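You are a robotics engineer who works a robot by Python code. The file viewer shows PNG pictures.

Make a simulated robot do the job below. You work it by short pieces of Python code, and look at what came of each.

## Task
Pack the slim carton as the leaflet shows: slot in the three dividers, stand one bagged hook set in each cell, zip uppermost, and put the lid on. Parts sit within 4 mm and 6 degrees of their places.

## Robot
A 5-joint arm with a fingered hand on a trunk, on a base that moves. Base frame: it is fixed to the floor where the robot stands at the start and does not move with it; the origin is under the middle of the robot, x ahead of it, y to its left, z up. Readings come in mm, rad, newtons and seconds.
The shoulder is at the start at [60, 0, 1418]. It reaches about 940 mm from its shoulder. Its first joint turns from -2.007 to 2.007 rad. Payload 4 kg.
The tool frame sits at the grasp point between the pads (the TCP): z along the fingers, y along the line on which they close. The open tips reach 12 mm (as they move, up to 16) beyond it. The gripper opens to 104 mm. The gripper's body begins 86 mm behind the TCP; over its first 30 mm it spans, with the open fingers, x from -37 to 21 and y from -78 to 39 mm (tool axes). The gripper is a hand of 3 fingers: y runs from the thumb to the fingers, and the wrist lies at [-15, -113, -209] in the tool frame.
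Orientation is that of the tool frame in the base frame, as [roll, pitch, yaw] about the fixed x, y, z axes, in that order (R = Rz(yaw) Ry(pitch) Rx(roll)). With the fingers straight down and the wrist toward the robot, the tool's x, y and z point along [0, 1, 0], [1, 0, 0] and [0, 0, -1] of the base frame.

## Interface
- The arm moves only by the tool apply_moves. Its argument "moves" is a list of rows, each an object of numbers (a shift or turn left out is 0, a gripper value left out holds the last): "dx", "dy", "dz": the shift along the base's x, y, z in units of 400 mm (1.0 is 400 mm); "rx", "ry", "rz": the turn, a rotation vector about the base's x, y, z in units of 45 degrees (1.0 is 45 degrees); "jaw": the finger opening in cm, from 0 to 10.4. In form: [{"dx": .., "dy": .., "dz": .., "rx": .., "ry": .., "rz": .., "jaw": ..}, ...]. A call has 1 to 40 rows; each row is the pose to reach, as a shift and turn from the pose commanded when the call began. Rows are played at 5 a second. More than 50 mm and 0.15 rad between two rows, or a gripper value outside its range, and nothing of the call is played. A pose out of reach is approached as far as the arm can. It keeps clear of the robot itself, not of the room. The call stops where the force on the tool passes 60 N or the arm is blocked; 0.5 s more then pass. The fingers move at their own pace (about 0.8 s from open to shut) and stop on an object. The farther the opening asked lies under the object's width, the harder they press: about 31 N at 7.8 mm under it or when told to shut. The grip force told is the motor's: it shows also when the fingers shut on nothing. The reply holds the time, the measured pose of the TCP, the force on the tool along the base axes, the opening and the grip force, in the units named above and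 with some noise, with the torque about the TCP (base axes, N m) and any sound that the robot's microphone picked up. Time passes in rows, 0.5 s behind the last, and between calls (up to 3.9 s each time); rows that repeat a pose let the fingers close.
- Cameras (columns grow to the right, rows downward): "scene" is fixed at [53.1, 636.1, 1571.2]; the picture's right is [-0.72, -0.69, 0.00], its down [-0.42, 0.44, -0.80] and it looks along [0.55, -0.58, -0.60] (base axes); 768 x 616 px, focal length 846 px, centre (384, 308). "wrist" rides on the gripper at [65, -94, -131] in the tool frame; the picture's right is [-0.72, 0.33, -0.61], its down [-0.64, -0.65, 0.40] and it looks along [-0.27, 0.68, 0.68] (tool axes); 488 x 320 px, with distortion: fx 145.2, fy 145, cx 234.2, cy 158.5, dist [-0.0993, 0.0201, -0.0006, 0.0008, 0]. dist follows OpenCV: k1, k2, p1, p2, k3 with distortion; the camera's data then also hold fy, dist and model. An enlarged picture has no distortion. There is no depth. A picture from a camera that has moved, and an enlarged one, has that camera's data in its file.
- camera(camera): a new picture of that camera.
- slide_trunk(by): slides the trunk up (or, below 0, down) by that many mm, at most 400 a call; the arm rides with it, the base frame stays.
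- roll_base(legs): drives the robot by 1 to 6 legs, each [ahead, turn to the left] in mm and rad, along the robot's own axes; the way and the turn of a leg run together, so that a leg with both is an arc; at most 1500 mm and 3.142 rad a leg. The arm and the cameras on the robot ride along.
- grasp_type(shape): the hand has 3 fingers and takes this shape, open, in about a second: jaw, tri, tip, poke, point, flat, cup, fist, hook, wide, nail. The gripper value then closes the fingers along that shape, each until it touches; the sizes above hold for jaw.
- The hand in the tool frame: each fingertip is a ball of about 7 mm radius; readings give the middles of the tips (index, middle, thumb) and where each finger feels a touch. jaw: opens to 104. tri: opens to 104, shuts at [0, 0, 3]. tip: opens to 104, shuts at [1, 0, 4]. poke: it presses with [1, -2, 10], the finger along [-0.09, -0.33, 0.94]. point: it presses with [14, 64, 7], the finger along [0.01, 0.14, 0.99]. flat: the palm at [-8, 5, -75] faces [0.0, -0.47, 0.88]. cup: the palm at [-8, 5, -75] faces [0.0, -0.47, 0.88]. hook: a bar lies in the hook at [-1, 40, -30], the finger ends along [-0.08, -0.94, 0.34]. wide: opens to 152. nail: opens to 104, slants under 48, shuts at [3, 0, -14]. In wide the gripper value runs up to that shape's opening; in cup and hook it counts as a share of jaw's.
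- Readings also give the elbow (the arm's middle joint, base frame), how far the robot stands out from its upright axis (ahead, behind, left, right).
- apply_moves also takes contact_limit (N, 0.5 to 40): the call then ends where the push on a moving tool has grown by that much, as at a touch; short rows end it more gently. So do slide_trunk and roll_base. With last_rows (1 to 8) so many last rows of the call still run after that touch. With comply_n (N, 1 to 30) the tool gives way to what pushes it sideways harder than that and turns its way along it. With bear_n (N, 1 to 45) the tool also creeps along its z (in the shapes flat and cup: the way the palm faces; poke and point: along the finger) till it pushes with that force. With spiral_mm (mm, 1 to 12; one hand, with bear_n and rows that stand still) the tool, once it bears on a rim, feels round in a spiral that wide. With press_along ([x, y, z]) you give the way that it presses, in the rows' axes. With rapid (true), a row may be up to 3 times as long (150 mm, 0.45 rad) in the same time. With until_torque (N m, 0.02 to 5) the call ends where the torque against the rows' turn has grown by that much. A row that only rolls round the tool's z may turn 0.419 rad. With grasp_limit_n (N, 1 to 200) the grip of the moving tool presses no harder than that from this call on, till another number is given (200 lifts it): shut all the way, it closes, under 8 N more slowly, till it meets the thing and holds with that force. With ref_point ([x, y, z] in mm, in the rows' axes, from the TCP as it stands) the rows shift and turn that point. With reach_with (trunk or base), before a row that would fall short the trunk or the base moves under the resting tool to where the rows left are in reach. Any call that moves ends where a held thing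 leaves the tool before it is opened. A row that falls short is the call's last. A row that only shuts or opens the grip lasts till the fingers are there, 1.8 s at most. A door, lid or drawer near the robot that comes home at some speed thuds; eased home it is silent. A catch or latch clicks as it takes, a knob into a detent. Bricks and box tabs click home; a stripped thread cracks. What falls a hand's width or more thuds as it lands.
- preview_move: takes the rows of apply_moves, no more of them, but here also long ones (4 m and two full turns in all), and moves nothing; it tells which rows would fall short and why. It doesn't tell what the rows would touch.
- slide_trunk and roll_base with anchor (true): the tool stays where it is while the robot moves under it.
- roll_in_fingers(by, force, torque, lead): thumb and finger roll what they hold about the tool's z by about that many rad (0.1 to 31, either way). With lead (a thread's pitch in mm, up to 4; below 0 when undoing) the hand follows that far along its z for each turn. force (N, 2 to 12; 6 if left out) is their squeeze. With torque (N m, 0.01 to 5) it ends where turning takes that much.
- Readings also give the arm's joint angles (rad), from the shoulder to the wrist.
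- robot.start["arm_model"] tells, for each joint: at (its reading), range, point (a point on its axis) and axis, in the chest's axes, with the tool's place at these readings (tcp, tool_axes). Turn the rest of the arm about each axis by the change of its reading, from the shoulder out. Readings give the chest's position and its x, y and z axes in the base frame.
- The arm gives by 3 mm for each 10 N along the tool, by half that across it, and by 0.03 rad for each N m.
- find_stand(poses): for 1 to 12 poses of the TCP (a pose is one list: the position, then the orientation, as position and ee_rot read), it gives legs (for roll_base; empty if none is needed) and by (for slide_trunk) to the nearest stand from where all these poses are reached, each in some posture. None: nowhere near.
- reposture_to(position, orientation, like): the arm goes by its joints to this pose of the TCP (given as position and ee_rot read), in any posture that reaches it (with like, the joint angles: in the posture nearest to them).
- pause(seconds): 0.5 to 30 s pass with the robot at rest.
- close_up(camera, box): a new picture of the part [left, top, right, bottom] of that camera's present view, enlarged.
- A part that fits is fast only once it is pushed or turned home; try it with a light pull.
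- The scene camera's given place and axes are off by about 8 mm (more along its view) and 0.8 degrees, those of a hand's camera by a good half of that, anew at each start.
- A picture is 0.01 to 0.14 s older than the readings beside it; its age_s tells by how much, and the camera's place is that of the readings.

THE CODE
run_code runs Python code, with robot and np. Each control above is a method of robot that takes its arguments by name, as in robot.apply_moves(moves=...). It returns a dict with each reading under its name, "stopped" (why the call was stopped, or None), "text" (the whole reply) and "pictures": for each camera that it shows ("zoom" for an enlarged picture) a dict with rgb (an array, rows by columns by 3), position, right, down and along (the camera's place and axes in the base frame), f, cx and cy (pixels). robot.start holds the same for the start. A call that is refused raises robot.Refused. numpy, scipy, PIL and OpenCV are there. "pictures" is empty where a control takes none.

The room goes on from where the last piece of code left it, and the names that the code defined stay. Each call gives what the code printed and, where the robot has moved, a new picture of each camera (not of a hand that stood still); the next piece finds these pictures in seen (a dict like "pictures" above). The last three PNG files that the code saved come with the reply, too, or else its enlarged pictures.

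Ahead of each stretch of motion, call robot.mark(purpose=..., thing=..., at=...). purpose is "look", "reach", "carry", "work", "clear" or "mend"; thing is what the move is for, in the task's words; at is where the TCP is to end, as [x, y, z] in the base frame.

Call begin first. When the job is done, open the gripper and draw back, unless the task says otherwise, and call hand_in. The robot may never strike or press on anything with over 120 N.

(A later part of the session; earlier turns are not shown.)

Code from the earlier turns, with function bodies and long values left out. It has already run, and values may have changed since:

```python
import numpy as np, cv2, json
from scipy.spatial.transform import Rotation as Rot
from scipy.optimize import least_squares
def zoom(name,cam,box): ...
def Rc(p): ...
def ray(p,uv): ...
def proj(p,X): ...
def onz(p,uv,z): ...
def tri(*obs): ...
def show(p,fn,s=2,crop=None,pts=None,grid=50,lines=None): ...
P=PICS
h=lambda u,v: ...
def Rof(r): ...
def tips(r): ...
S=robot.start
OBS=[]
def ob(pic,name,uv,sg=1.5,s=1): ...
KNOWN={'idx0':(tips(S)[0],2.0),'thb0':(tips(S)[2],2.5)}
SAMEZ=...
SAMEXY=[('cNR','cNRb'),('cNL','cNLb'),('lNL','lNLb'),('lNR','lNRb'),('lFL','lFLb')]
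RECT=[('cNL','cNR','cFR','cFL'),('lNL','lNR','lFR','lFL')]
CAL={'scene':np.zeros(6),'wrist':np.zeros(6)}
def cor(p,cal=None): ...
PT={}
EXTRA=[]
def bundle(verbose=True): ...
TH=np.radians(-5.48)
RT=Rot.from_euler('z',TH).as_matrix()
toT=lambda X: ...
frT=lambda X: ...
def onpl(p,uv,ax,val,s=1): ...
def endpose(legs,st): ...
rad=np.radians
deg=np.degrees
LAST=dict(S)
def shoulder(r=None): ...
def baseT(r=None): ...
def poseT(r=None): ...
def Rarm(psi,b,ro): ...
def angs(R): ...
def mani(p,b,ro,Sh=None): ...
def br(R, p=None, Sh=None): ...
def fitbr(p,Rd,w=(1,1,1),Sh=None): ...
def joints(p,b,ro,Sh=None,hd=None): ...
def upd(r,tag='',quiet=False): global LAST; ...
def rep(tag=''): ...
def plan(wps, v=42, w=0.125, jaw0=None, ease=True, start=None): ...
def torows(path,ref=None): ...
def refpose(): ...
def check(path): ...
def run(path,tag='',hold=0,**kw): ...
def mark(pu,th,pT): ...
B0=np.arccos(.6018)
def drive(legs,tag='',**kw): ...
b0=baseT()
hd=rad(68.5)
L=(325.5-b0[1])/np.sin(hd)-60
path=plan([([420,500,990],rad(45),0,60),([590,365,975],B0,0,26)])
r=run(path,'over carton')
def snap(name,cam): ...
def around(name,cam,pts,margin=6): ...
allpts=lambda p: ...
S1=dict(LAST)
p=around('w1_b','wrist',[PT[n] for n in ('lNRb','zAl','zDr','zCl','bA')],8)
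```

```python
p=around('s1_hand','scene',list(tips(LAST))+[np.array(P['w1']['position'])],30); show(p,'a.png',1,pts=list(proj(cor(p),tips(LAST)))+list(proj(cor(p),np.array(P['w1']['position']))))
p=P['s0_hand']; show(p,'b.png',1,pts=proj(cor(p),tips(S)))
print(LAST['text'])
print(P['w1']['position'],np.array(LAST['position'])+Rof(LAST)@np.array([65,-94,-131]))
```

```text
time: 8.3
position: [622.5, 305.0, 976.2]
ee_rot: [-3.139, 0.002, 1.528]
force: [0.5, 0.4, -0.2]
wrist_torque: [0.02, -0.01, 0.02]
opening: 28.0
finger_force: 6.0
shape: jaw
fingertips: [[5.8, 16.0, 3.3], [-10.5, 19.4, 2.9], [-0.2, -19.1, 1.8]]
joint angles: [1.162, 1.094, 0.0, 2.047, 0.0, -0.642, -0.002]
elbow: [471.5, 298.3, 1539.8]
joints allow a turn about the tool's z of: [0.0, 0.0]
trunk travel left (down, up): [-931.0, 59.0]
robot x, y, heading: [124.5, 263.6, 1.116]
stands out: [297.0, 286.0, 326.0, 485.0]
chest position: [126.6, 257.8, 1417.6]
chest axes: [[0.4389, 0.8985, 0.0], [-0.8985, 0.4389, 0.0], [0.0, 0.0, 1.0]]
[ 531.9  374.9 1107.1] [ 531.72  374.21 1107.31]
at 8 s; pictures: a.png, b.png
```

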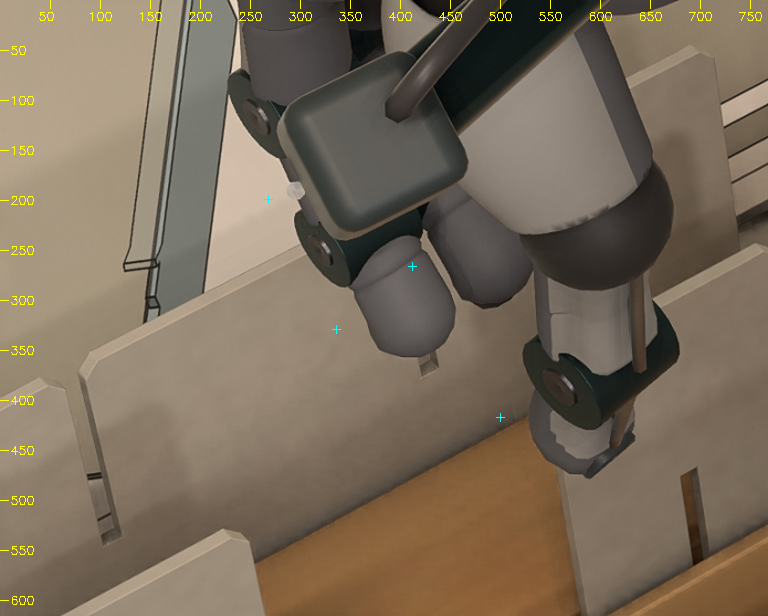

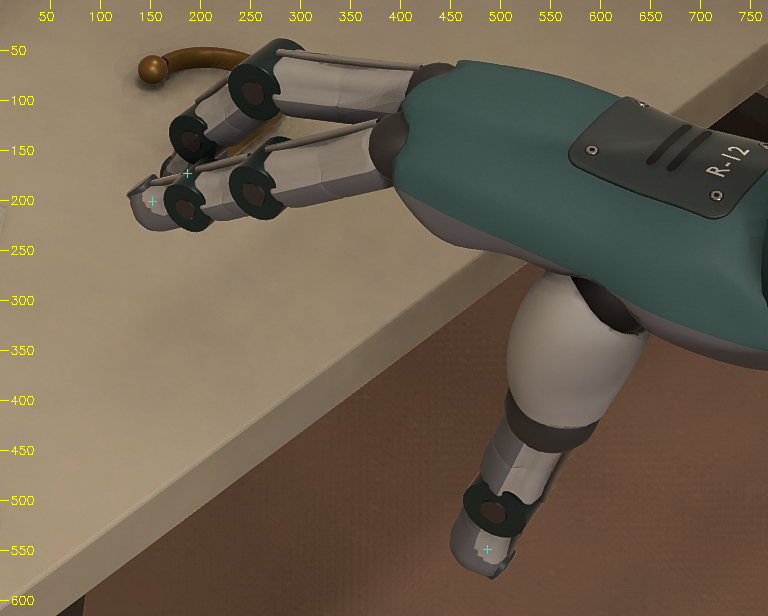

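```python
STAND=[1]; SC={0:np.zeros(3),1:np.zeros(3)}; SPIV={0:np.zeros(3),1:np.r_[LAST['chest position'][:2],0]}
def sxf(k,sc=None):
    c=(sc or SC)[k]; R=Rot.from_euler('z',c[2]).as_matrix(); return R,SPIV[k]-R@SPIV[k]+np.r_[c[:2],0]
for k,p in P.items():
    p.setdefault('cam','wrist' if 'dist' in p else 'scene'); p['stand']=1 if (k.startswith('w1') or k.startswith('s1') or k[0]=='_') else 0
P['w0_bags']['cam']='wrist'
_zoom,_snap=zoom,snap
def zoom(name,cam,box): p=_zoom(name,cam,box); p['stand']=STAND[0]; return p
def snap(name,cam): p=_snap(name,cam); p['stand']=STAND[0]; return p
def cor(p,cal=None,sc=None):
    c=(cal or CAL)[p['cam']]
    q=dict(p);R=Rc(p); pos=np.array(p['position'])+R@c[3:]; R=R@Rot.from_rotvec(c[:3]).as_matrix()
    if p['cam']=='wrist':
        A,t=sxf(p['stand'],sc); pos=A@pos+t; R=A@R
    q['position']=pos; q['right'],q['down'],q['along']=R.T; return q
def true(X,k=None,sc=None):
    A,t=sxf(STAND[0] if k is None else k,sc); return np.asarray(X,float)@A.T+t
def AT_(): return RT.T@sxf(STAND[0])[0]     # readings' axes -> table axes
def shoulder(r=None):
    r=r or LAST; return toT(true(np.array(r['chest position'])+60*np.array(r['chest axes'][0])))
def baseT(r=None):
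    r=r or LAST; q=toT(true(r['chest position'])); a=AT_()@np.array(r['chest axes'][0]); return np.array([q[0],q[1],np.arctan2(a[1],a[0])])
def poseT(r=None):
    r=r or LAST; return toT(true(r['position'])),AT_()@Rof(r)
def torows(path,ref=None):
    p0,Rs=ref or poseT(); rows=[];A=AT_().T
    for q in path:
        d=A@(q[0]-p0)/400; rv=A@(Rot.from_matrix(q[1]@Rs.T).as_rotvec())/(np.pi/4)
        rows.append(dict(dx=float(d[0]),dy=float(d[1]),dz=float(d[2]),rx=float(rv[0]),ry=float(rv[1]),rz=float(rv[2]),jaw=float(q[2]/10)))
    return rows
def mark(pu,th,pT):
    A,t=sxf(STAND[0]); robot.mark(purpose=pu,thing=th,at=[float(x) for x in A.T@(frT(pT)-t)])
KNOWN={k:(v[0],v[1],0) for k,v in KNOWN.items()}
def bundle(verbose=True):
    names=sorted({o[1] for o in OBS}); ix={n:i for i,n in enumerate(names)}
    X0=[]
    for n in names:
        if n in PT: X0.append(PT[n]); continue
        oo=[(cor(P[o[0]]),o[2]) for o in OBS if o[1]==n]
        X0.append(true(KNOWN[n][0],KNOWN[n][2]) if n in KNOWN else (tri(*oo)[0] if len({tuple(o[0]['position'].round()) for o in oo})>1 else onz(*oo[0],850)))
    bypic={}
    for o in OBS: bypic.setdefault(o[0],[]).append(o)
    mov=sorted({tuple(np.round(P[k]['position'],0)) for k in bypic if P[k]['cam']=='wrist'}); nm=len(mov)
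    sts=sorted(({P[k]['stand'] for k in bypic if P[k]['cam']=='wrist'}|{v[2] for v in KNOWN.values()})-{0}); ns=len(sts); o0=12+6*nm; o1=o0+3*ns
    def res(x,det=False):
        cal={'scene':x[:6],'wrist':x[6:12]}; dm=x[12:o0].reshape(-1,6); X=x[o1:].reshape(-1,3); r=[];D=[]
        sc={0:np.zeros(3)}; sc.update({k:x[o0+3*i:o0+3*i+3] for i,k in enumerate(sts)})
        r+=list(x[:3]/0.009)+list(x[3:6]/np.array([5,5,9]))+list(x[6:9]/0.006)+list(x[9:12]/np.array([3,3,5]))
        r+=list((dm/np.array([.002,.002,.002,.3,.3,.3])).ravel())
        for k,oo in bypic.items():
            c2=cal
            if P[k]['cam']=='wrist': c2={'wrist':cal['wrist']+dm[mov.index(tuple(np.round(P[k]['position'],0)))]}
            q=cor(P[k],c2,sc); e=proj(q,X[[ix[o[1]] for o in oo]])-np.array([o[2] for o in oo])
            r+=list((e/np.array([o[3] for o in oo])[:,None]).ravel())
            if det: D+=[(k,o[1],ee,o[3]) for o,ee in zip(oo,e)]
        g=lambda n:X[ix[n]]
        for n,(v,sg,k) in KNOWN.items():
            if n in ix: r+=list((g(n)-true(v,k,sc))/sg)
        for G in SAMEZ:
            zz=np.array([g(n)[2] for n in G if n in ix]); r+=list((zz-zz.mean())/0.25)
        for a,b in SAMEXY: r+=list((g(a)-g(b))[:2]/0.3)
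        for a,b,c,d in RECT:
            r+=list((g(a)+g(c)-g(b)-g(d))[:2]/0.3); r.append((np.linalg.norm(g(a)-g(c))-np.linalg.norm(g(b)-g(d)))/0.3)
        for f in EXTRA: r+=list(np.atleast_1d(f(g)))
        return D if det else np.array(r)
    x0=np.r_[CAL['scene'],CAL['wrist'],np.zeros(6*nm),np.ravel([SC[k] for k in sts]),np.ravel(X0)]
    sol=least_squares(res,x0,x_scale='jac',loss='soft_l1',f_scale=2.0)
    CAL['scene'],CAL['wrist']=sol.x[:6].copy(),sol.x[6:12].copy()
    for i,k in enumerate(sts): SC[k]=sol.x[o0+3*i:o0+3*i+3].copy()
    for n in names: PT[n]=sol.x[o1:].reshape(-1,3)[ix[n]].copy()
    sd=np.sqrt(np.diag(np.linalg.pinv(sol.jac.T@sol.jac)))[o1:].reshape(-1,3)
    print('cost',round(sol.cost,1),'n',len(sol.fun)-len(x0),{k:(np.degrees(v[:3]),v[3:]) for k,v in CAL.items()},{k:(SC[k][:2],round(deg(SC[k][2]),2)) for k in sts})
    for k,n,e,sg in res(sol.x,True):
        if np.linalg.norm(e)>2.5*sg: print('  big',k,n,e)
    if verbose:
        for n in (names if verbose is True else verbose): print(n,toT(PT[n]),sd[ix[n]])
for n,uv in dict(cNL=(104,177),cFR=(836,347),cNR=(779,558),scrCL=(199,95)).items(): ob('w1_c',n,uv,1,2)
for n,uv in dict(scrRL=(255,172),X1r=(521,299),LDs1=(532,243),rNL=(153,224),rFL=(308,102),idx1=(646,364),mid1=(706,406)).items(): ob('w1_r',n,uv,1.2,2)
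ob('s0_rL','rNL',(195,597),2);ob('s0_rL','rFL',(50,413),2); SAMEZ.append(['rNL','rFL'])
for n,uv in dict(lNRb=(683,157),lNR=(733,160),lFR=(735,27),zCl=(458,26),zCr=(541,89),bC=(452,132),zDl=(624,372),zDr=(698,347),zBl=(433,492),zBr=(542,545),zAr=(388,465),cFR=(359,206),cNR=(273,522)).items(): ob('w1_b',n,uv,1,2)
t1=tips(S1)
KNOWN.update(idx1=(t1[0],.7,1),mid1=(t1[1],.7,1),thb1=(t1[2],1.,1))
ob('s1_hand','idx1',(409,311),3);ob('s1_hand','mid1',(488,262),3);ob('s1_hand','thb1',(581,424),3)
bundle(); rep()
```

```text
cost 40.8 n 133 {'scene': (array([-0.14,  0.28,  0.22]), array([-0.01,  1.72, -1.78])), 'wrist': (array([0.22, 0.02, 0.01]), array([2.2 , 1.86, 8.18]))} {1: (array([-4.48, -4.41]), np.float64(-0.08))}
  big w0_cart cNR [ 1.89 -0.07]
  big w0_rack cNRb [-3.33  0.33]
LDr [712.79 246.16 889.61] [4.08 2.33 2.06]
LDs1 [712.36 378.99 850.99] [4.14 3.09 2.3 ]
X1r [659.13 375.74 889.16] [3.58 2.98 1.79]
X2r [659.01 267.8  889.22] [3.53 2.26 1.79]
bA [485.43 177.83 812.19] [2.16 1.43 2.06]
bB [484.36  98.86 812.17] [2.19 1.24 2.06]
bC [611.77 134.21 812.2 ] [3.06 1.57 2.06]
cFL [547.54 448.89 897.98] [2.77 3.41 1.47]
cFR [549.06 241.22 898.1 ] [2.53 1.84 1.45]
cNL [491.77 448.39 898.04] [2.43 3.37 1.47]
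cNLb [491.78 448.52 839.58] [2.43 3.38 1.85]
cNR [493.36 240.83 897.73] [2.17 1.77 1.43]
cNRb [493.47 240.59 839.76] [2.17 1.78 1.84]
idx0 [392.1   70.25 980.01] [1.47 1.16 1.14]
idx1 [603.3  364.3  973.66] [2.69 2.85 0.72]
lFL [734.12 192.85 829.5 ] [4.11 2.   2.07]
lFLb [734.17 192.94 804.21] [4.11 2.01 2.26]
lFR [735.61 -21.73 829.49] [4.18 2.17 2.07]
lNL [671.42 192.28 829.49] [3.58 1.84 2.07]
lNLb [671.4  192.3  804.22] [3.58 1.84 2.26]
lNR [673.03 -22.11 829.49] [3.66 2.04 2.07]
lNRb [673.06 -22.07 804.22] [3.67 2.05 2.25]
mid0 [394.62  54.03 979.23] [0.69 0.67 0.64]
mid1 [606.45 348.43 972.97] [2.64 2.79 0.62]
rFL [724.57 473.46 808.73] [4.35 3.84 2.63]
rNL [646.94 472.59 808.76] [3.68 3.73 2.62]
scrCL [519.97 464.49 810.51] [2.68 3.53 2.19]
scrRL [685.85 465.84 810.38] [3.89 3.7  2.21]
scrRR [687.61 225.87 810.29] [3.72 2.08 2.2 ]
thb0 [288.83  56.59 925.26] [1.5  1.85 1.92]
thb1 [566.15 356.97 972.52] [2.64 2.77 1.14]
zAl [520.01 186.61 815.81] [2.39 1.53 2.02]
zAr [516.5  134.15 815.84] [2.33 1.32 2.02]
zBl [517.15 111.94 815.8 ] [2.35 1.29 2.02]
zBr [520.27  59.34 815.83] [2.4  1.34 2.02]
zCl [645.21 146.82 815.83] [3.33 1.66 2.03]
zCr [646.98  94.6  815.93] [3.37 1.65 2.03]
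zDl [577.67  24.73 815.85] [2.85 1.59 2.03]
zDr [602.56 -22.23 815.86] [3.09 1.89 2.03]
[] t=8.3 stop=None pT=[586.61 357.58 976.2 ] b=53.1 ro=-0.2 off=0.03 F=[ 0.46  0.45 -0.2 ] M=[ 0.02 -0.01  0.02] open=28.0 grip=6.0 base=[ 97.36 263.89],69.4 sh=[ 118.5   320.04 1417.6 ]
     joints allow a turn about the tool's z of: [0.0, 0.0]
at 8 s; pictures: none, as the robot has not moved
```

```python
path=plan([([680,349,955],B0,0,26),([713,346.5,917],B0,0,26)])
mark('reach','long divider',[713,346.5,917])
r=run(path,'pregrasp LD'); S2=dict(LAST); print(r['fingertips'])
snap('w2','wrist')
p=around('w2_r','wrist',[PT[n] for n in ('scrRL','rNL','rFL','scrRR')]+[frT([712,446,892])]+list(tips(LAST)),8); show(p,'a.png',2,pts=allpts(p)+list(proj(cor(p),true(tips(LAST)))))
p=around('w2_c','wrist',[PT[n] for n in ('cFL','cFR','scrCL','zCl','lNR')],8); show(p,'b.png',2,pts=allpts(p))
p=around('s2_hand','scene',list(true(tips(LAST))),45); show(p,'c.png',1,pts=list(proj(cor(p),true(tips(LAST)))))
```

```text
[pregrasp LD] t=10.0 stop=None pT=[712.58 346.9  916.5 ] b=53.0 ro=0.1 off=-0.04 F=[-0.2  -1.02  0.6 ] M=[-0.02  0.01  0.01] open=26.4 grip=0.1 base=[ 97.46 263.9 ],69.4 sh=[ 118.6   320.05 1417.6 ]
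     joints allow a turn about the tool's z of: [0.0, 0.0]
[[6.2, 19.6, 4.5], [-11.7, 19.9, 4.1], [0.5, -21.3, 3.2]]
at 10 s; pictures: scene, wrist, a.png, b.png, c.png
```

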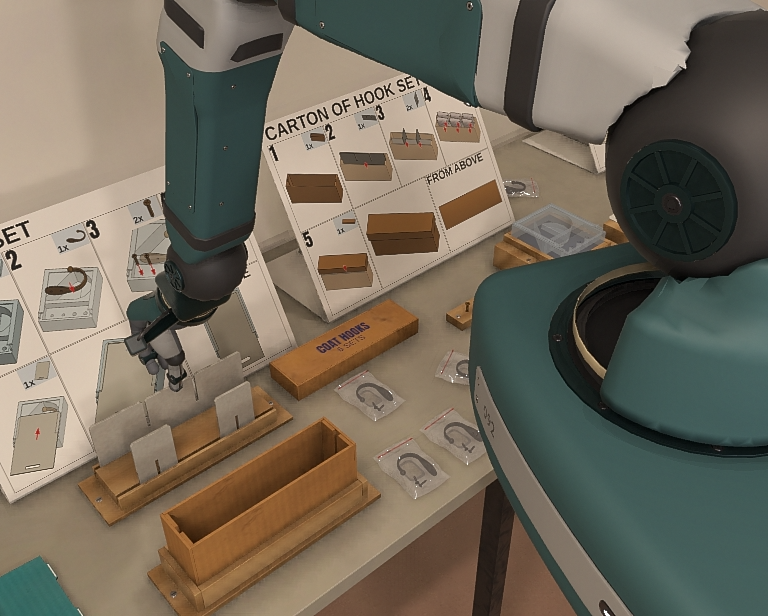

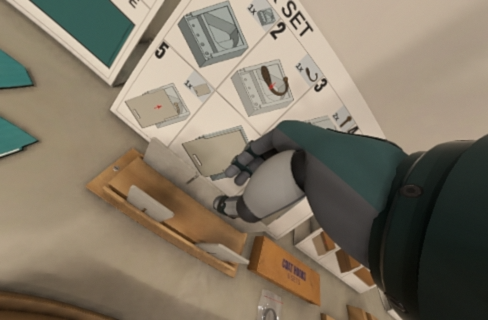

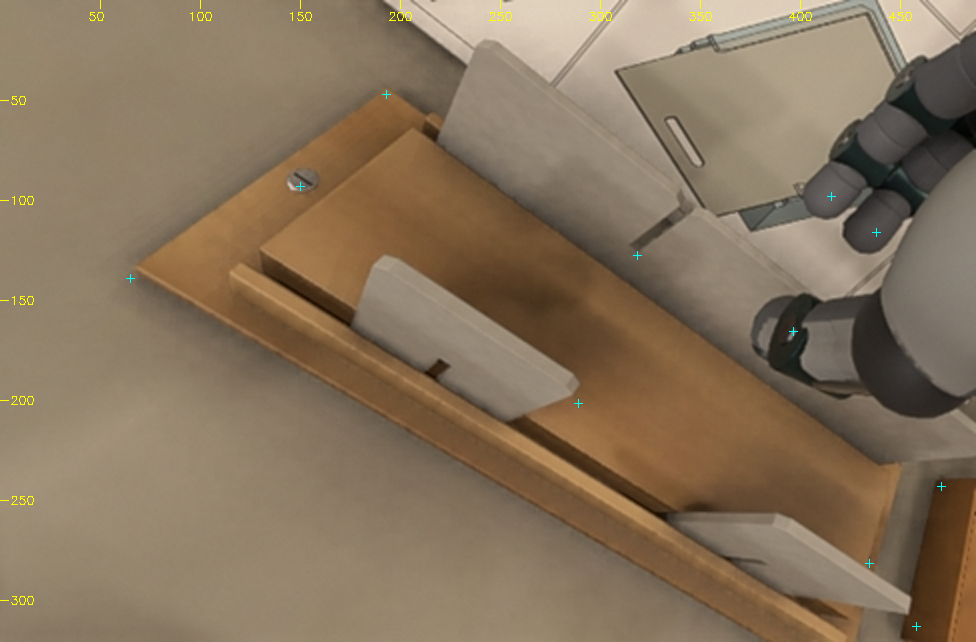

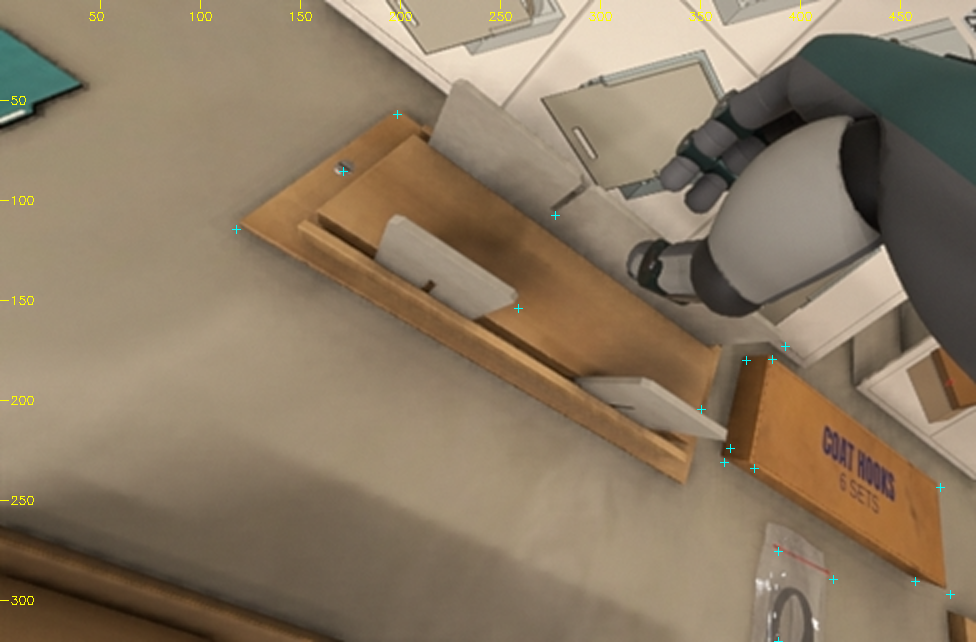

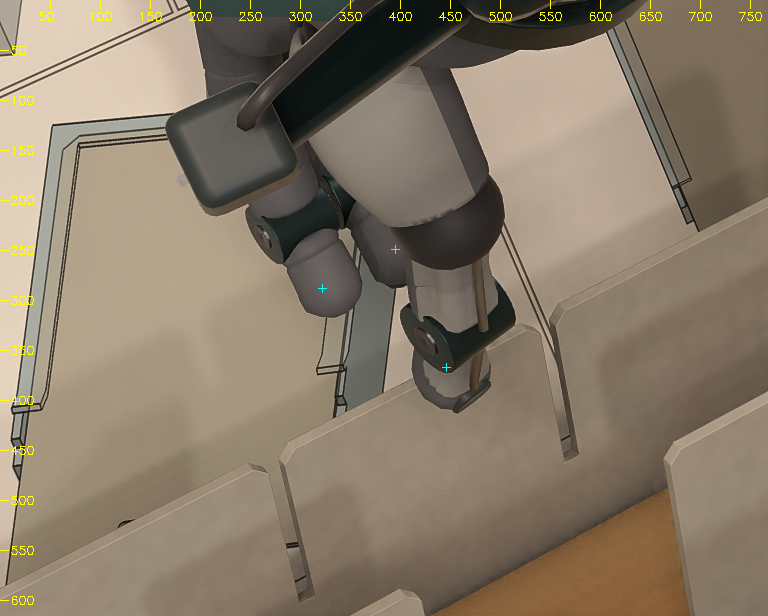

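```python
for n,uv in dict(scrRL=(302,180),X1r=(573,394),LDs1=(635,248),rNL=(136,269),rFL=(390,91),idx2=(829,193),mid2=(868,227),X2r=(907,612)).items(): ob('w2_r',n,uv,1.3,2)
for n,uv in dict(lFL=(769,355),lNLb=(723,456),lNR=(945,586),lFR=(938,483),zCl=(774,545),zCr=(829,573),rNR=(686,482)).items(): ob('w2_c',n,uv,1.2,2)
ob('s0_rR','rNR',(708,461),2); SAMEZ[-1].append('rNR')
t2=tips(S2)
KNOWN.update(idx2=(t2[0],.7,1),mid2=(t2[1],.7,1),thb2=(t2[2],1.,1))
ob('s2_hand','idx2',(326,281),3);ob('s2_hand','thb2',(451,370),3)
bundle(); rep()
```

```text
cost 48.1 n 167 {'scene': (array([-0.19,  0.17,  0.11]), array([ -0.24,   0.23, -10.69])), 'wrist': (array([ 0.27, -0.1 , -0.1 ]), array([2.92, 2.17, 6.87]))} {1: (array([-2.51, -0.8 ]), np.float64(-0.14))}
  big w0_cart cNR [ 1.92 -0.04]
  big w0_rack cNRb [-3.31  0.43]
LDr [716.41 248.35 888.02] [2.79 2.01 1.8 ]
LDs1 [715.95 382.49 848.74] [2.66 2.31 1.83]
X1r [661.71 379.22 887.44] [2.26 2.19 1.32]
X2r [662.27 270.15 887.43] [2.2  1.87 1.31]
bA [486.68 178.72 810.07] [1.73 1.25 1.45]
bB [485.81  98.92 810.05] [1.76 1.18 1.45]
bC [614.37 135.04 810.07] [2.1  1.46 1.45]
cFL [548.8  452.78 896.74] [2.1  2.3  1.18]
cFR [550.86 242.91 896.88] [1.85 1.47 1.16]
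cNL [492.48 452.11 896.79] [1.96 2.25 1.17]
cNLb [492.47 452.25 837.68] [1.96 2.25 1.36]
cNR [494.59 242.37 896.53] [1.7  1.38 1.14]
cNRb [494.7  242.14 837.87] [1.71 1.4  1.34]
idx0 [392.49  70.04 980.08] [1.42 1.15 1.13]
idx1 [605.05 367.53 973.64] [1.93 2.   0.69]
idx2 [734.03 356.3  912.43] [1.99 2.25 0.63]
lFL [737.88 194.57 827.37] [2.55 1.77 1.48]
lFLb [737.93 194.68 801.81] [2.56 1.79 1.58]
lFR [739.89 -22.26 827.38] [2.7  1.77 1.49]
lNL [674.65 193.84 827.36] [2.3  1.62 1.48]
lNLb [674.63 193.84 801.82] [2.3  1.63 1.57]
lNR [676.8  -22.79 827.35] [2.45 1.65 1.48]
lNRb [676.81 -22.75 801.82] [2.45 1.65 1.57]
mid0 [394.61  53.93 979.24] [0.69 0.69 0.64]
mid1 [608.19 351.59 973.03] [1.88 1.97 0.59]
mid2 [734.43 339.3  912.1 ] [1.99 2.25 0.66]
rFL [728.81 477.81 805.13] [2.66 2.71 1.57]
rNL [650.03 477.   805.21] [2.36 2.58 1.55]
rNR [652.57 219.45 805.15] [2.19 1.85 1.56]
scrCL [521.06 468.43 807.94] [2.08 2.36 1.53]
scrRL [688.84 470.21 807.77] [2.52 2.6  1.53]
scrRR [691.08 227.72 807.71] [2.38 1.8  1.53]
thb0 [288.16  56.28 925.23] [1.46 1.84 1.91]
thb1 [567.65 360.11 972.38] [2.02 1.97 1.17]
thb2 [692.42 350.06 912.77] [2.01 2.21 0.84]
zAl [521.6  187.68 813.7 ] [1.8  1.33 1.39]
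zAr [518.18 134.67 813.74] [1.75 1.22 1.38]
zBl [518.89 112.23 813.7 ] [1.77 1.22 1.38]
zBr [522.17  59.1  813.72] [1.81 1.23 1.38]
zCl [648.09 147.91 813.71] [2.18 1.53 1.39]
zCr [650.    95.14 813.82] [2.22 1.53 1.39]
zDl [580.24  24.33 813.74] [2.05 1.39 1.39]
zDr [605.49 -23.03 813.74] [2.2  1.55 1.39]
[] t=10.0 stop=None pT=[714.29 350.03 916.5 ] b=53.0 ro=0.1 off=-0.04 F=[-0.2  -1.02  0.6 ] M=[-0.02  0.01  0.01] open=26.4 grip=0.1 base=[ 99.08 267.69],69.3 sh=[ 120.28  323.82 1417.6 ]
     joints allow a turn about the tool's z of: [0.0, 0.0]
at 10 s; pictures: none, as the robot has not moved
```

```python
def setTH():
    global TH,RT
    v=(PT['cNL']+PT['cFL']-PT['cNR']-PT['cFR'])/2+(PT['scrRL']-PT['scrRR'])+(PT['rNL']-PT['rNR'])
    TH=np.arctan2(v[1],v[0])-np.pi/2; RT=Rot.from_euler('z',TH).as_matrix(); print('TH',deg(TH))
ob('s0_rL','LDl',(106,165),2);ob('w2_r','LDl',(476,46),1.5,2);ob('w1_r','LDl',(436,51),1.5,2)
bundle(False);setTH()
for n in ['cNL','cNR','cFR','cFL','LDl','LDr','LDs1','X1r','X2r','scrRL','scrRR','scrCL','lNL','lFR']: print(n,toT(PT[n]))
XL=np.mean([toT(PT[n])[0] for n in ('LDl','LDr','LDs1')])
for uv in [(391,79),(378,74),(130,200),(89,222),(128,367),(143,358)]: print(uv,onpl('s0_rR',uv,0,XL))
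for uv in [(106,165),(117,150),(339,37),(376,147),(388,141)]: print(uv,onpl('s0_rL',uv,0,XL))
rep(); print(angs(poseT()[1])*180/np.pi)
```

```text
cost 48.4 n 170 {'scene': (array([-0.19,  0.17,  0.1 ]), array([ -0.09,   0.36, -10.36])), 'wrist': (array([ 0.27, -0.1 , -0.1 ]), array([2.93, 2.19, 6.97]))} {1: (array([-2.61, -0.83]), np.float64(-0.14))}
  big w0_cart cNR [ 1.92 -0.04]
  big w0_rack cNRb [-3.31  0.42]
TH -4.918797660056125
cNL [496.84 447.14 896.8 ]
cNR [496.92 237.46 896.54]
cFR [553.18 237.46 896.88]
cFL [553.15 447.26 896.75]
LDl [719.62 443.53 886.64]
LDr [718.72 241.29 888.04]
LDs1 [719.57 375.37 848.77]
X1r [665.32 372.63 887.44]
X2r [664.83 263.59 887.43]
scrRL [693.32 463.32 807.81]
scrRR [693.21 220.9  807.76]
scrCL [525.57 463.18 807.99]
lNL [676.47 187.19 827.39]
lFR [739.6  -29.46 827.4 ]
(391, 79) [719.3  240.98 887.44]
(378, 74) [719.3  243.86 890.44]
(130, 200) [719.3  303.86 890.63]
(89, 222) [719.3  313.48 890.37]
(128, 367) [719.3  310.86 848.47]
(143, 358) [719.3  307.22 848.74]
(106, 165) [719.3  443.65 886.83]
(117, 150) [719.3  440.14 889.63]
(339, 37) [719.3  379.97 889.46]
(376, 147) [719.3  377.23 848.56]
(388, 141) [719.3  373.78 848.44]
[] t=10.0 stop=None pT=[717.59 342.94 916.5 ] b=53.0 ro=0.1 off=-0.04 F=[-0.21 -1.02  0.6 ] M=[-0.02  0.01  0.01] open=26.4 grip=0.1 base=[101.6  266.66],68.7 sh=[ 123.35  322.57 1417.6 ]
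     joints allow a turn about the tool's z of: [0.0, 0.0]
[ 0.45 53.03  0.1 ]
at 10 s; pictures: none, as the robot has not moved
```

```python
g=[720.8,343,882]
mark('reach','long divider',g)
path=plan([([720.5,343,900],B0,0,22),(g,B0,0,18)],v=14)
path+= [(path[-1][0],path[-1][1],0.,B0,0)]*2
r=run(path,'grasp LD',grasp_limit_n=16); print(r['text'])
p=around('s3_hand','scene',list(true(tips(LAST))),45); show(p,'a.png',1,pts=list(proj(cor(p),true(tips(LAST)))))
p=around('w3_r','wrist',[PT[n] for n in ('LDl','LDr','LDs1')]+list(true(tips(LAST))),8); show(p,'b.png',2,pts=allpts(p)+list(proj(cor(p),true(tips(LAST)))))
```

```text
[grasp LD] t=12.4 stop=None pT=[719.9  344.04 881.2 ] b=53.0 ro=0.3 off=0.01 F=[ 0.82  0.97 -0.7 ] M=[ 0.02 -0.06 -0.01] open=0.0 grip=15.5 base=[101.8  266.68],68.7 sh=[ 123.55  322.59 1417.59]
     mean force: [0.53, 0.02, 0.52] | touch: [[6.1, 0.2, 4.9], [-11.2, 0.4, 3.5], [0.7, -3.0, 2.5]] | joints allow a turn about the tool's z of: [0.0, 0.0]
time: 12.4
position: [749.3, 283.4, 881.2]
ee_rot: [3.141, -0.003, 1.494]
force: [0.9, 0.9, -0.7]
mean force: [0.53, 0.02, 0.52]
wrist_torque: [0.01, -0.06, -0.01]
opening: 0.0
finger_force: 15.5
shape: jaw
fingertips: [[5.9, 4.1, 4.6], [-11.5, 5.2, 3.1], [0.2, -7.9, 3.3]]
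touch: [[6.1, 0.2, 4.9], [-11.2, 0.4, 3.5], [0.7, -3.0, 2.5]]
joint angles: [1.19, 1.461, 0.0, 1.377, 0.0, -0.346, 0.005]
elbow: [492.4, 285.5, 1417.4]
joints allow a turn about the tool's z of: [0.0, 0.0]
trunk travel left (down, up): [-931.0, 59.0]
robot x, y, heading: [124.5, 263.6, 1.116]
stands out: [333.0, 286.0, 326.0, 600.0]
chest position: [126.9, 257.8, 1417.6]
chest axes: [[0.4389, 0.8985, -0.0001], [-0.8985, 0.4389, 0.0002], [0.0002, 0.0, 1.0]]
at 12 s; pictures: scene, wrist, a.png, b.png
```

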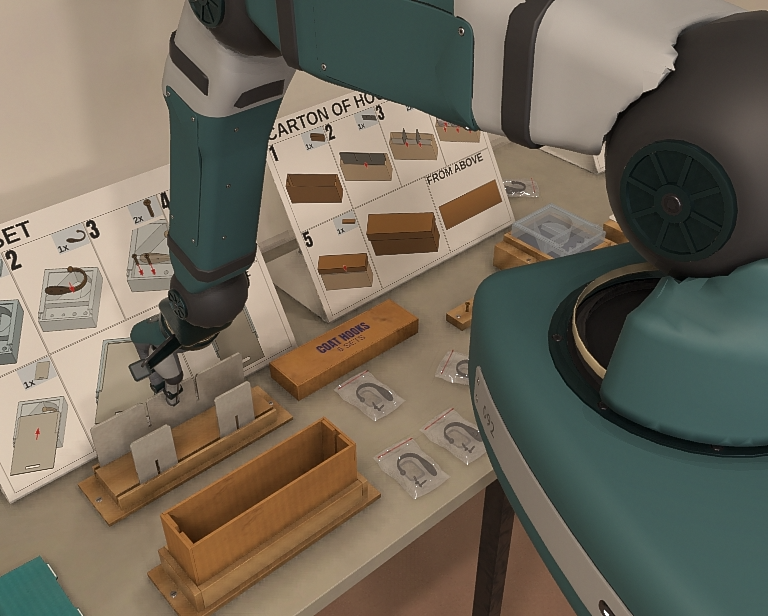

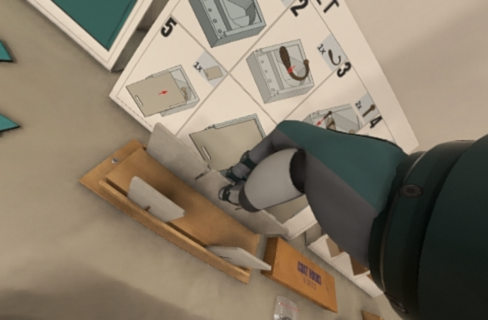

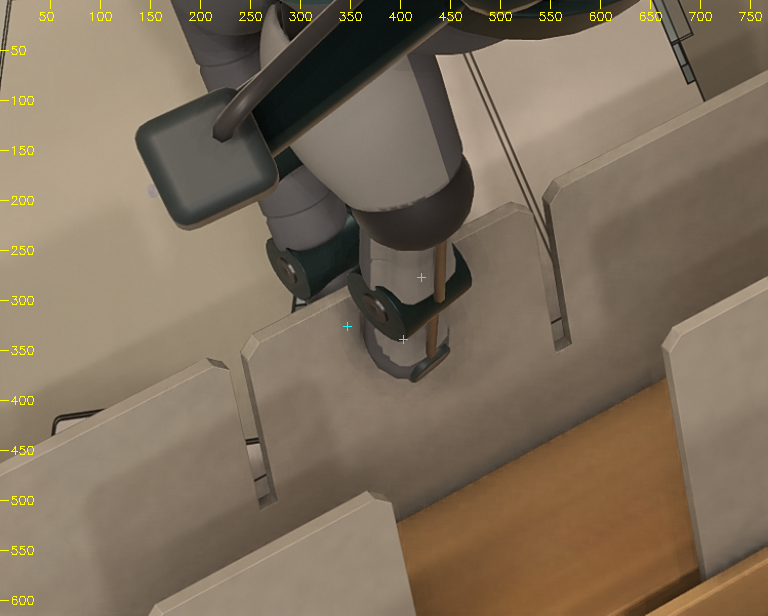

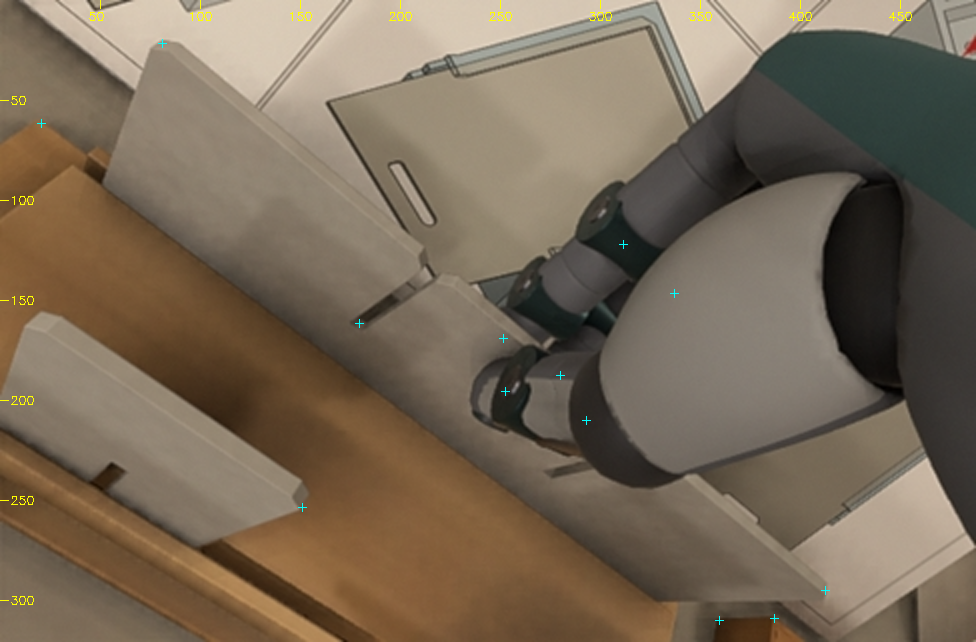

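```python
p0,_=poseT()
tgt=[526.3,344,981]
mark('carry','long divider',tgt)
path=plan([([p0[0],p0[1],915],B0,0,0),([p0[0]-2,344,965],B0,0,0),([680,344,995],B0,0,0),([570,344,995],B0,0,0),(tgt,B0,0,0)],v=30)
r=run(path,'LD over carton'); print(r['fingertips'],r.get('touch'))
snap('w4','wrist');S4=dict(LAST)
p=around('w4_L','wrist',[PT[n] for n in ('cNL','cFL')]+[frT([525,444,990]),frT([525,370,900])],8); show(p,'a.png',2,pts=allpts(p))
p=around('s4_R','scene',[PT[n] for n in ('cNR','cFR')]+[frT([525,241,930])],25); show(p,'b.png',1,pts=allpts(p))
p=around('s4_L','scene',[PT[n] for n in ('cNL','cFL')]+[frT([525,443,930])],25); show(p,'c.png',1,pts=allpts(p))
```

```text
[LD over carton] t=15.3 stop=None pT=[525.93 342.77 978.8 ] b=52.9 ro=-0.2 off=-0.09 F=[-0.04  0.5  -0.5 ] M=[-0.03  0.03  0.03] open=0.4 grip=16.2 base=[101.51 266.55],68.7 sh=[ 123.26  322.47 1417.61]
     touch: [[5.3, 0.9, 4.4], [-10.6, 0.7, 2.9], [-1.3, -1.1, 3.1]] | joints allow a turn about the tool's z of: [0.0, 0.0]
[[4.9, 6.1, 4.2], [-11.4, 5.9, 3.6], [0.3, -6.4, 2.2]] [[5.3, 0.9, 4.4], [-10.6, 0.7, 2.9], [-1.3, -1.1, 3.1]]
at 15 s; pictures: scene, wrist, a.png, b.png, c.png
```

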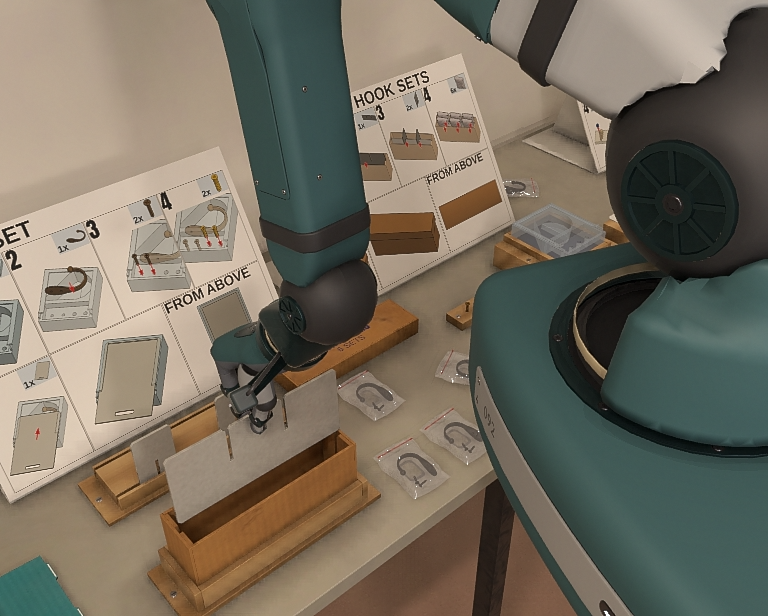

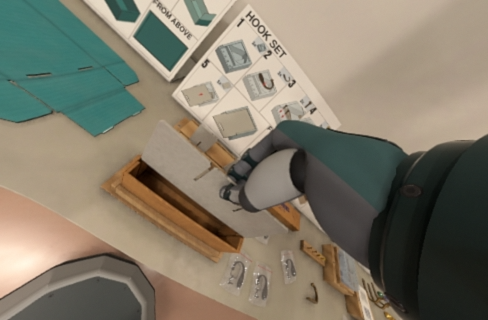

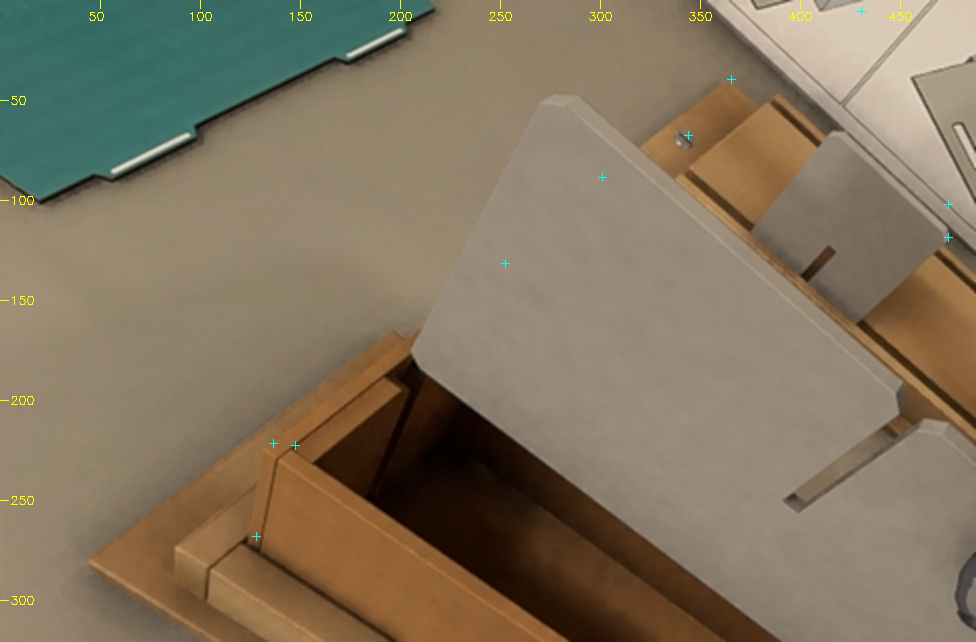

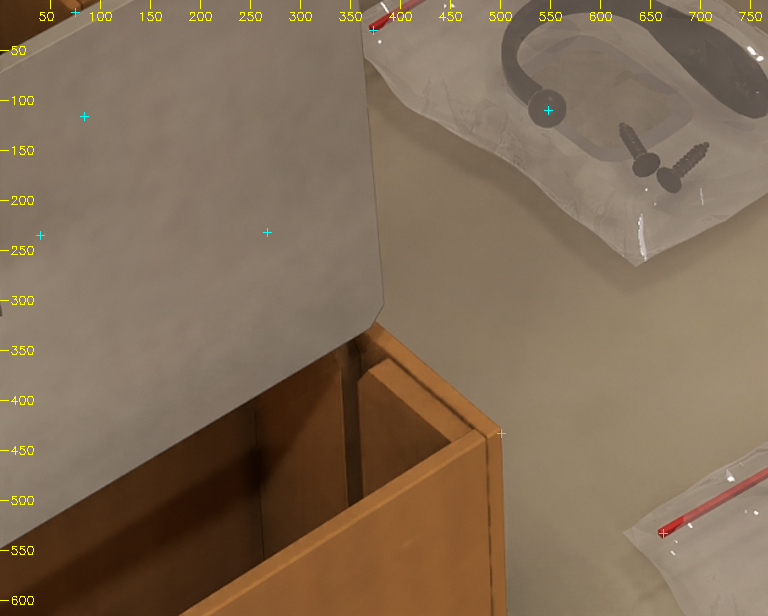

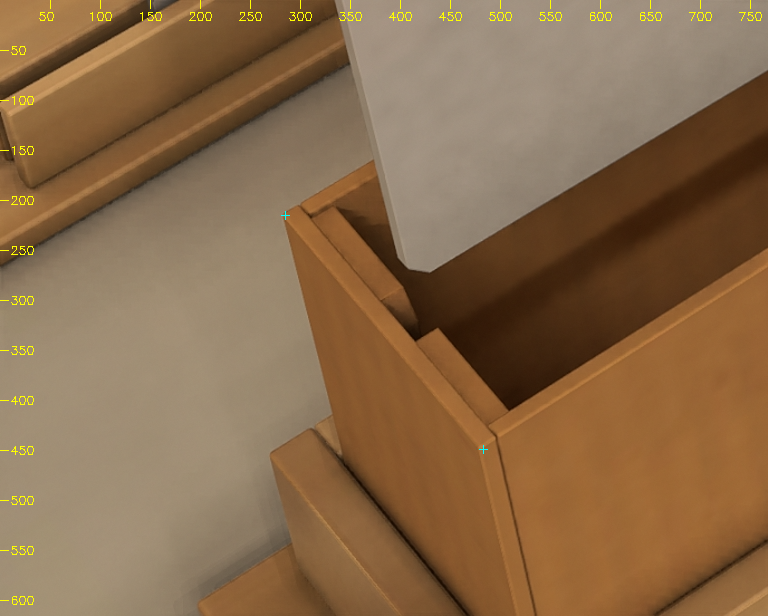

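```python
p=around('w4_R','wrist',[PT[n] for n in ('cNR','cFR','cNRb')]+[frT([525,241,990])],8); show(p,'a.png',2,pts=allpts(p))
p=around('w4_L2','wrist',[PT[n] for n in ('cNL','cFL')]+[frT([525,430,915])],4); show(p,'b.png',2,pts=allpts(p))
p=around('s4_all','scene',[frT([525,241,990]),frT([525,443,990]),frT([525,443,900]),frT([525,241,900])],8); show(p,'c.png',1)
```

```text
at 15 s; pictures: a.png, b.png, c.png
```

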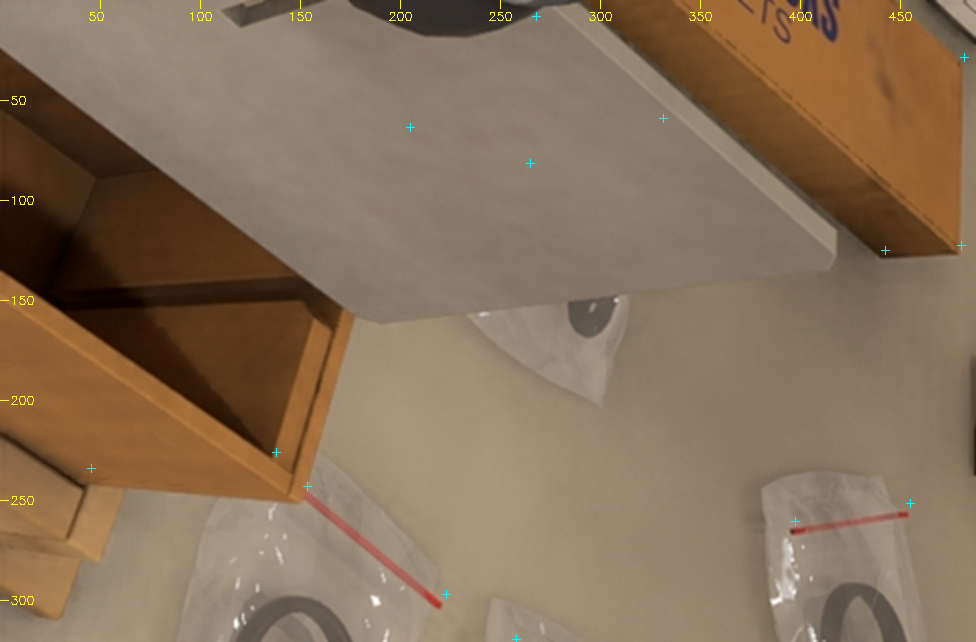

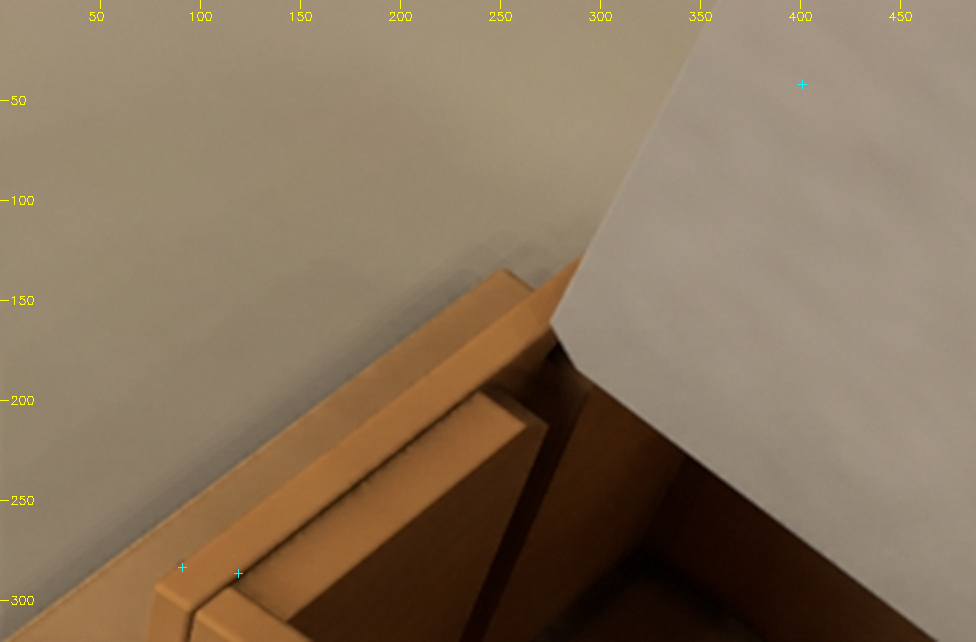

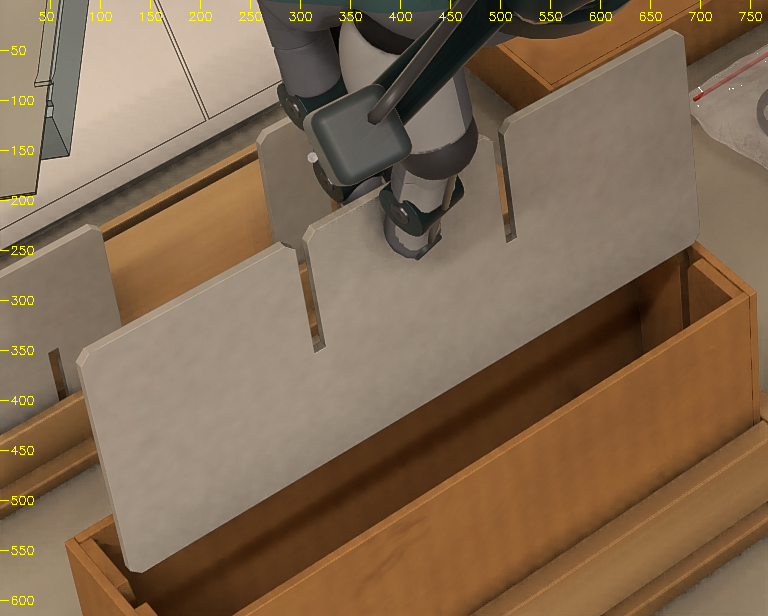

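```python
ob('w4_L2','cNL',(155,587),1.5,2);ob('w4_L','scrRL',(684,139),1.2,2);ob('w4_L','rFL',(729,81),1.5,2)
for n,uv in dict(cNR=(303,501),zAr=(440,606),zDl=(792,531),zDr=(907,514),lNR=(958,253),lNRb=(883,258)).items(): ob('w4_R',n,uv,1.2,2)
ob('w4_L2','h4La',(549,321),1.5,2);ob('w4_L2','h4Lb',(577,369),1.5,2);ob('s4_L','h4La',(408,267),1.5);ob('s4_L','h4Lb',(431,271),1.5)
ob('w4_R','h4Ra',(379,323),1.5,2);ob('s4_R','h4Ra',(384,304),1.5);ob('w4_R','h4Rb',(357,316),2,2);ob('s4_R','h4Rb',(372,326),2)
ob('w4_L','h4Lt',(540,101),1.2,2);ob('s4_all','h4Lt',(82,367),1.5);ob('w4_R','h4Rt',(830,269),1.5,2);ob('s4_all','h4Rt',(683,37),1.5)
ob('w4_L2','ribL',(527,427),1.5,2);ob('s4_L','ribL',(438,328),1.5)
bundle(['cNL','cNR','cFR','cFL','h4La','h4Lb','h4Ra','h4Rb','h4Lt','h4Rt','ribL']);rep()
```

```text
cost 54.6 n 195 {'scene': (array([-0.12,  0.12,  0.11]), array([ -0.67,   0.83, -17.15])), 'wrist': (array([ 0.33, -0.09, -0.11]), array([3.11, 1.84, 5.16]))} {1: (array([-0.31,  0.91]), np.float64(-0.12))}
  big w0_cart cNR [2.03 0.02]
  big w0_rack cNRb [-3.27  0.53]
  big w1_r X1r [-1.28  2.79]
cNL [497.35 450.15 896.69] [1.77 1.9  1.15]
cNR [497.58 238.87 896.46] [1.56 1.25 1.11]
cFR [554.18 238.93 896.78] [1.66 1.33 1.13]
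cFL [553.97 450.27 896.65] [1.86 1.96 1.15]
h4La [521.96 445.36 910.32] [1.85 1.91 1.28]
h4Lb [521.69 442.28 907.16] [1.84 1.9  1.29]
h4Ra [521.67 241.41 906.78] [1.84 1.54 1.67]
h4Rb [521.47 244.02 904.07] [1.95 1.71 1.96]
h4Lt [527.09 444.   987.81] [1.95 1.93 1.35]
h4Rt [526.68 240.66 984.77] [1.91 1.75 1.53]
ribL [520.81 443.5  895.86] [1.84 1.9  1.3 ]
[] t=15.3 stop=None pT=[528.05 344.86 978.8 ] b=52.9 ro=-0.2 off=-0.09 F=[-0.04  0.5  -0.5 ] M=[-0.03  0.03  0.03] open=0.4 grip=16.2 base=[103.65 268.49],68.8 sh=[ 125.38  324.41 1417.61]
     touch: [[5.3, 0.9, 4.4], [-10.6, 0.7, 2.9], [-1.3, -1.1, 3.1]] | joints allow a turn about the tool's z of: [0.0, 0.0]
at 15 s; pictures: none, as the robot has not moved
```

```python
CT=np.array([65,-94,-131.])
for k,Sx in [('w1',S1),('w1_c',S1),('w2',S2),('w2_c',S2),('w4',S4),('w4_L',S4),('w4_R',S4),('w4_L2',S4),('w0',S)]:
    R=Rof(Sx); print(k,P[k]['position'],R.T@(np.array(P[k]['position'])-Sx['position']),np.round(R.T@Rc(P[k]),4).ravel()*100)
r=robot.camera(camera='wrist'); print(r.keys(), r['text'])
```

```text
w1 [ 531.9  374.9 1107.1] [  65.7   -93.85 -130.79] [-72.05 -63.96 -26.79  32.57 -65.32  68.36 -61.22  40.53  67.89]
w1_c [ 531.9  374.9 1107.1] [  65.7   -93.85 -130.79] [-72.05 -63.96 -26.79  32.57 -65.32  68.36 -61.22  40.53  67.89]
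w2 [ 657.9  355.9 1045.8] [  66.48  -94.45 -129.18] [-72.01 -63.95 -26.91  32.44 -65.32  68.41 -61.33  40.54  67.79]
w2_c [ 657.9  355.9 1045.8] [  66.48  -94.45 -129.18] [-72.01 -63.95 -26.91  32.44 -65.32  68.41 -61.33  40.54  67.79]
w4 [ 466.3  369.7 1108.8] [  64.78  -94.02 -130.34] [-71.94 -64.06 -26.86  32.72 -65.36  68.24 -61.27  40.31  67.98]
w4_L [ 466.3  369.7 1108.8] [  64.78  -94.02 -130.34] [-71.94 -64.06 -26.86  32.72 -65.36  68.24 -61.27  40.31  67.98]
w4_R [ 466.3  369.7 1108.8] [  64.78  -94.02 -130.34] [-71.94 -64.06 -26.86  32.72 -65.36  68.24 -61.27  40.31  67.98]
w4_L2 [ 466.3  369.7 1108.8] [  64.78  -94.02 -130.34] [-71.94 -64.06 -26.86  32.72 -65.36  68.24 -61.27  40.31  67.98]
w0 [ 198.6   85.8 1029.1] [  63.18  -94.26 -131.23] [-71.99 -64.14 -26.52  32.99 -65.24  68.23 -61.06  40.38  68.13]
dict_keys(['stopped', 'text', 'taken', 'pictures']) taken
at 15 s; pictures: none, as the robot has not moved
```

```python
p=around('w4_h','wrist',list(true(tips(LAST))),28); show(p,'a.png',2)
p=around('s4_h','scene',list(true(tips(LAST))),40); show(p,'b.png',1)
```

```text
at 15 s; pictures: a.png, b.png
```

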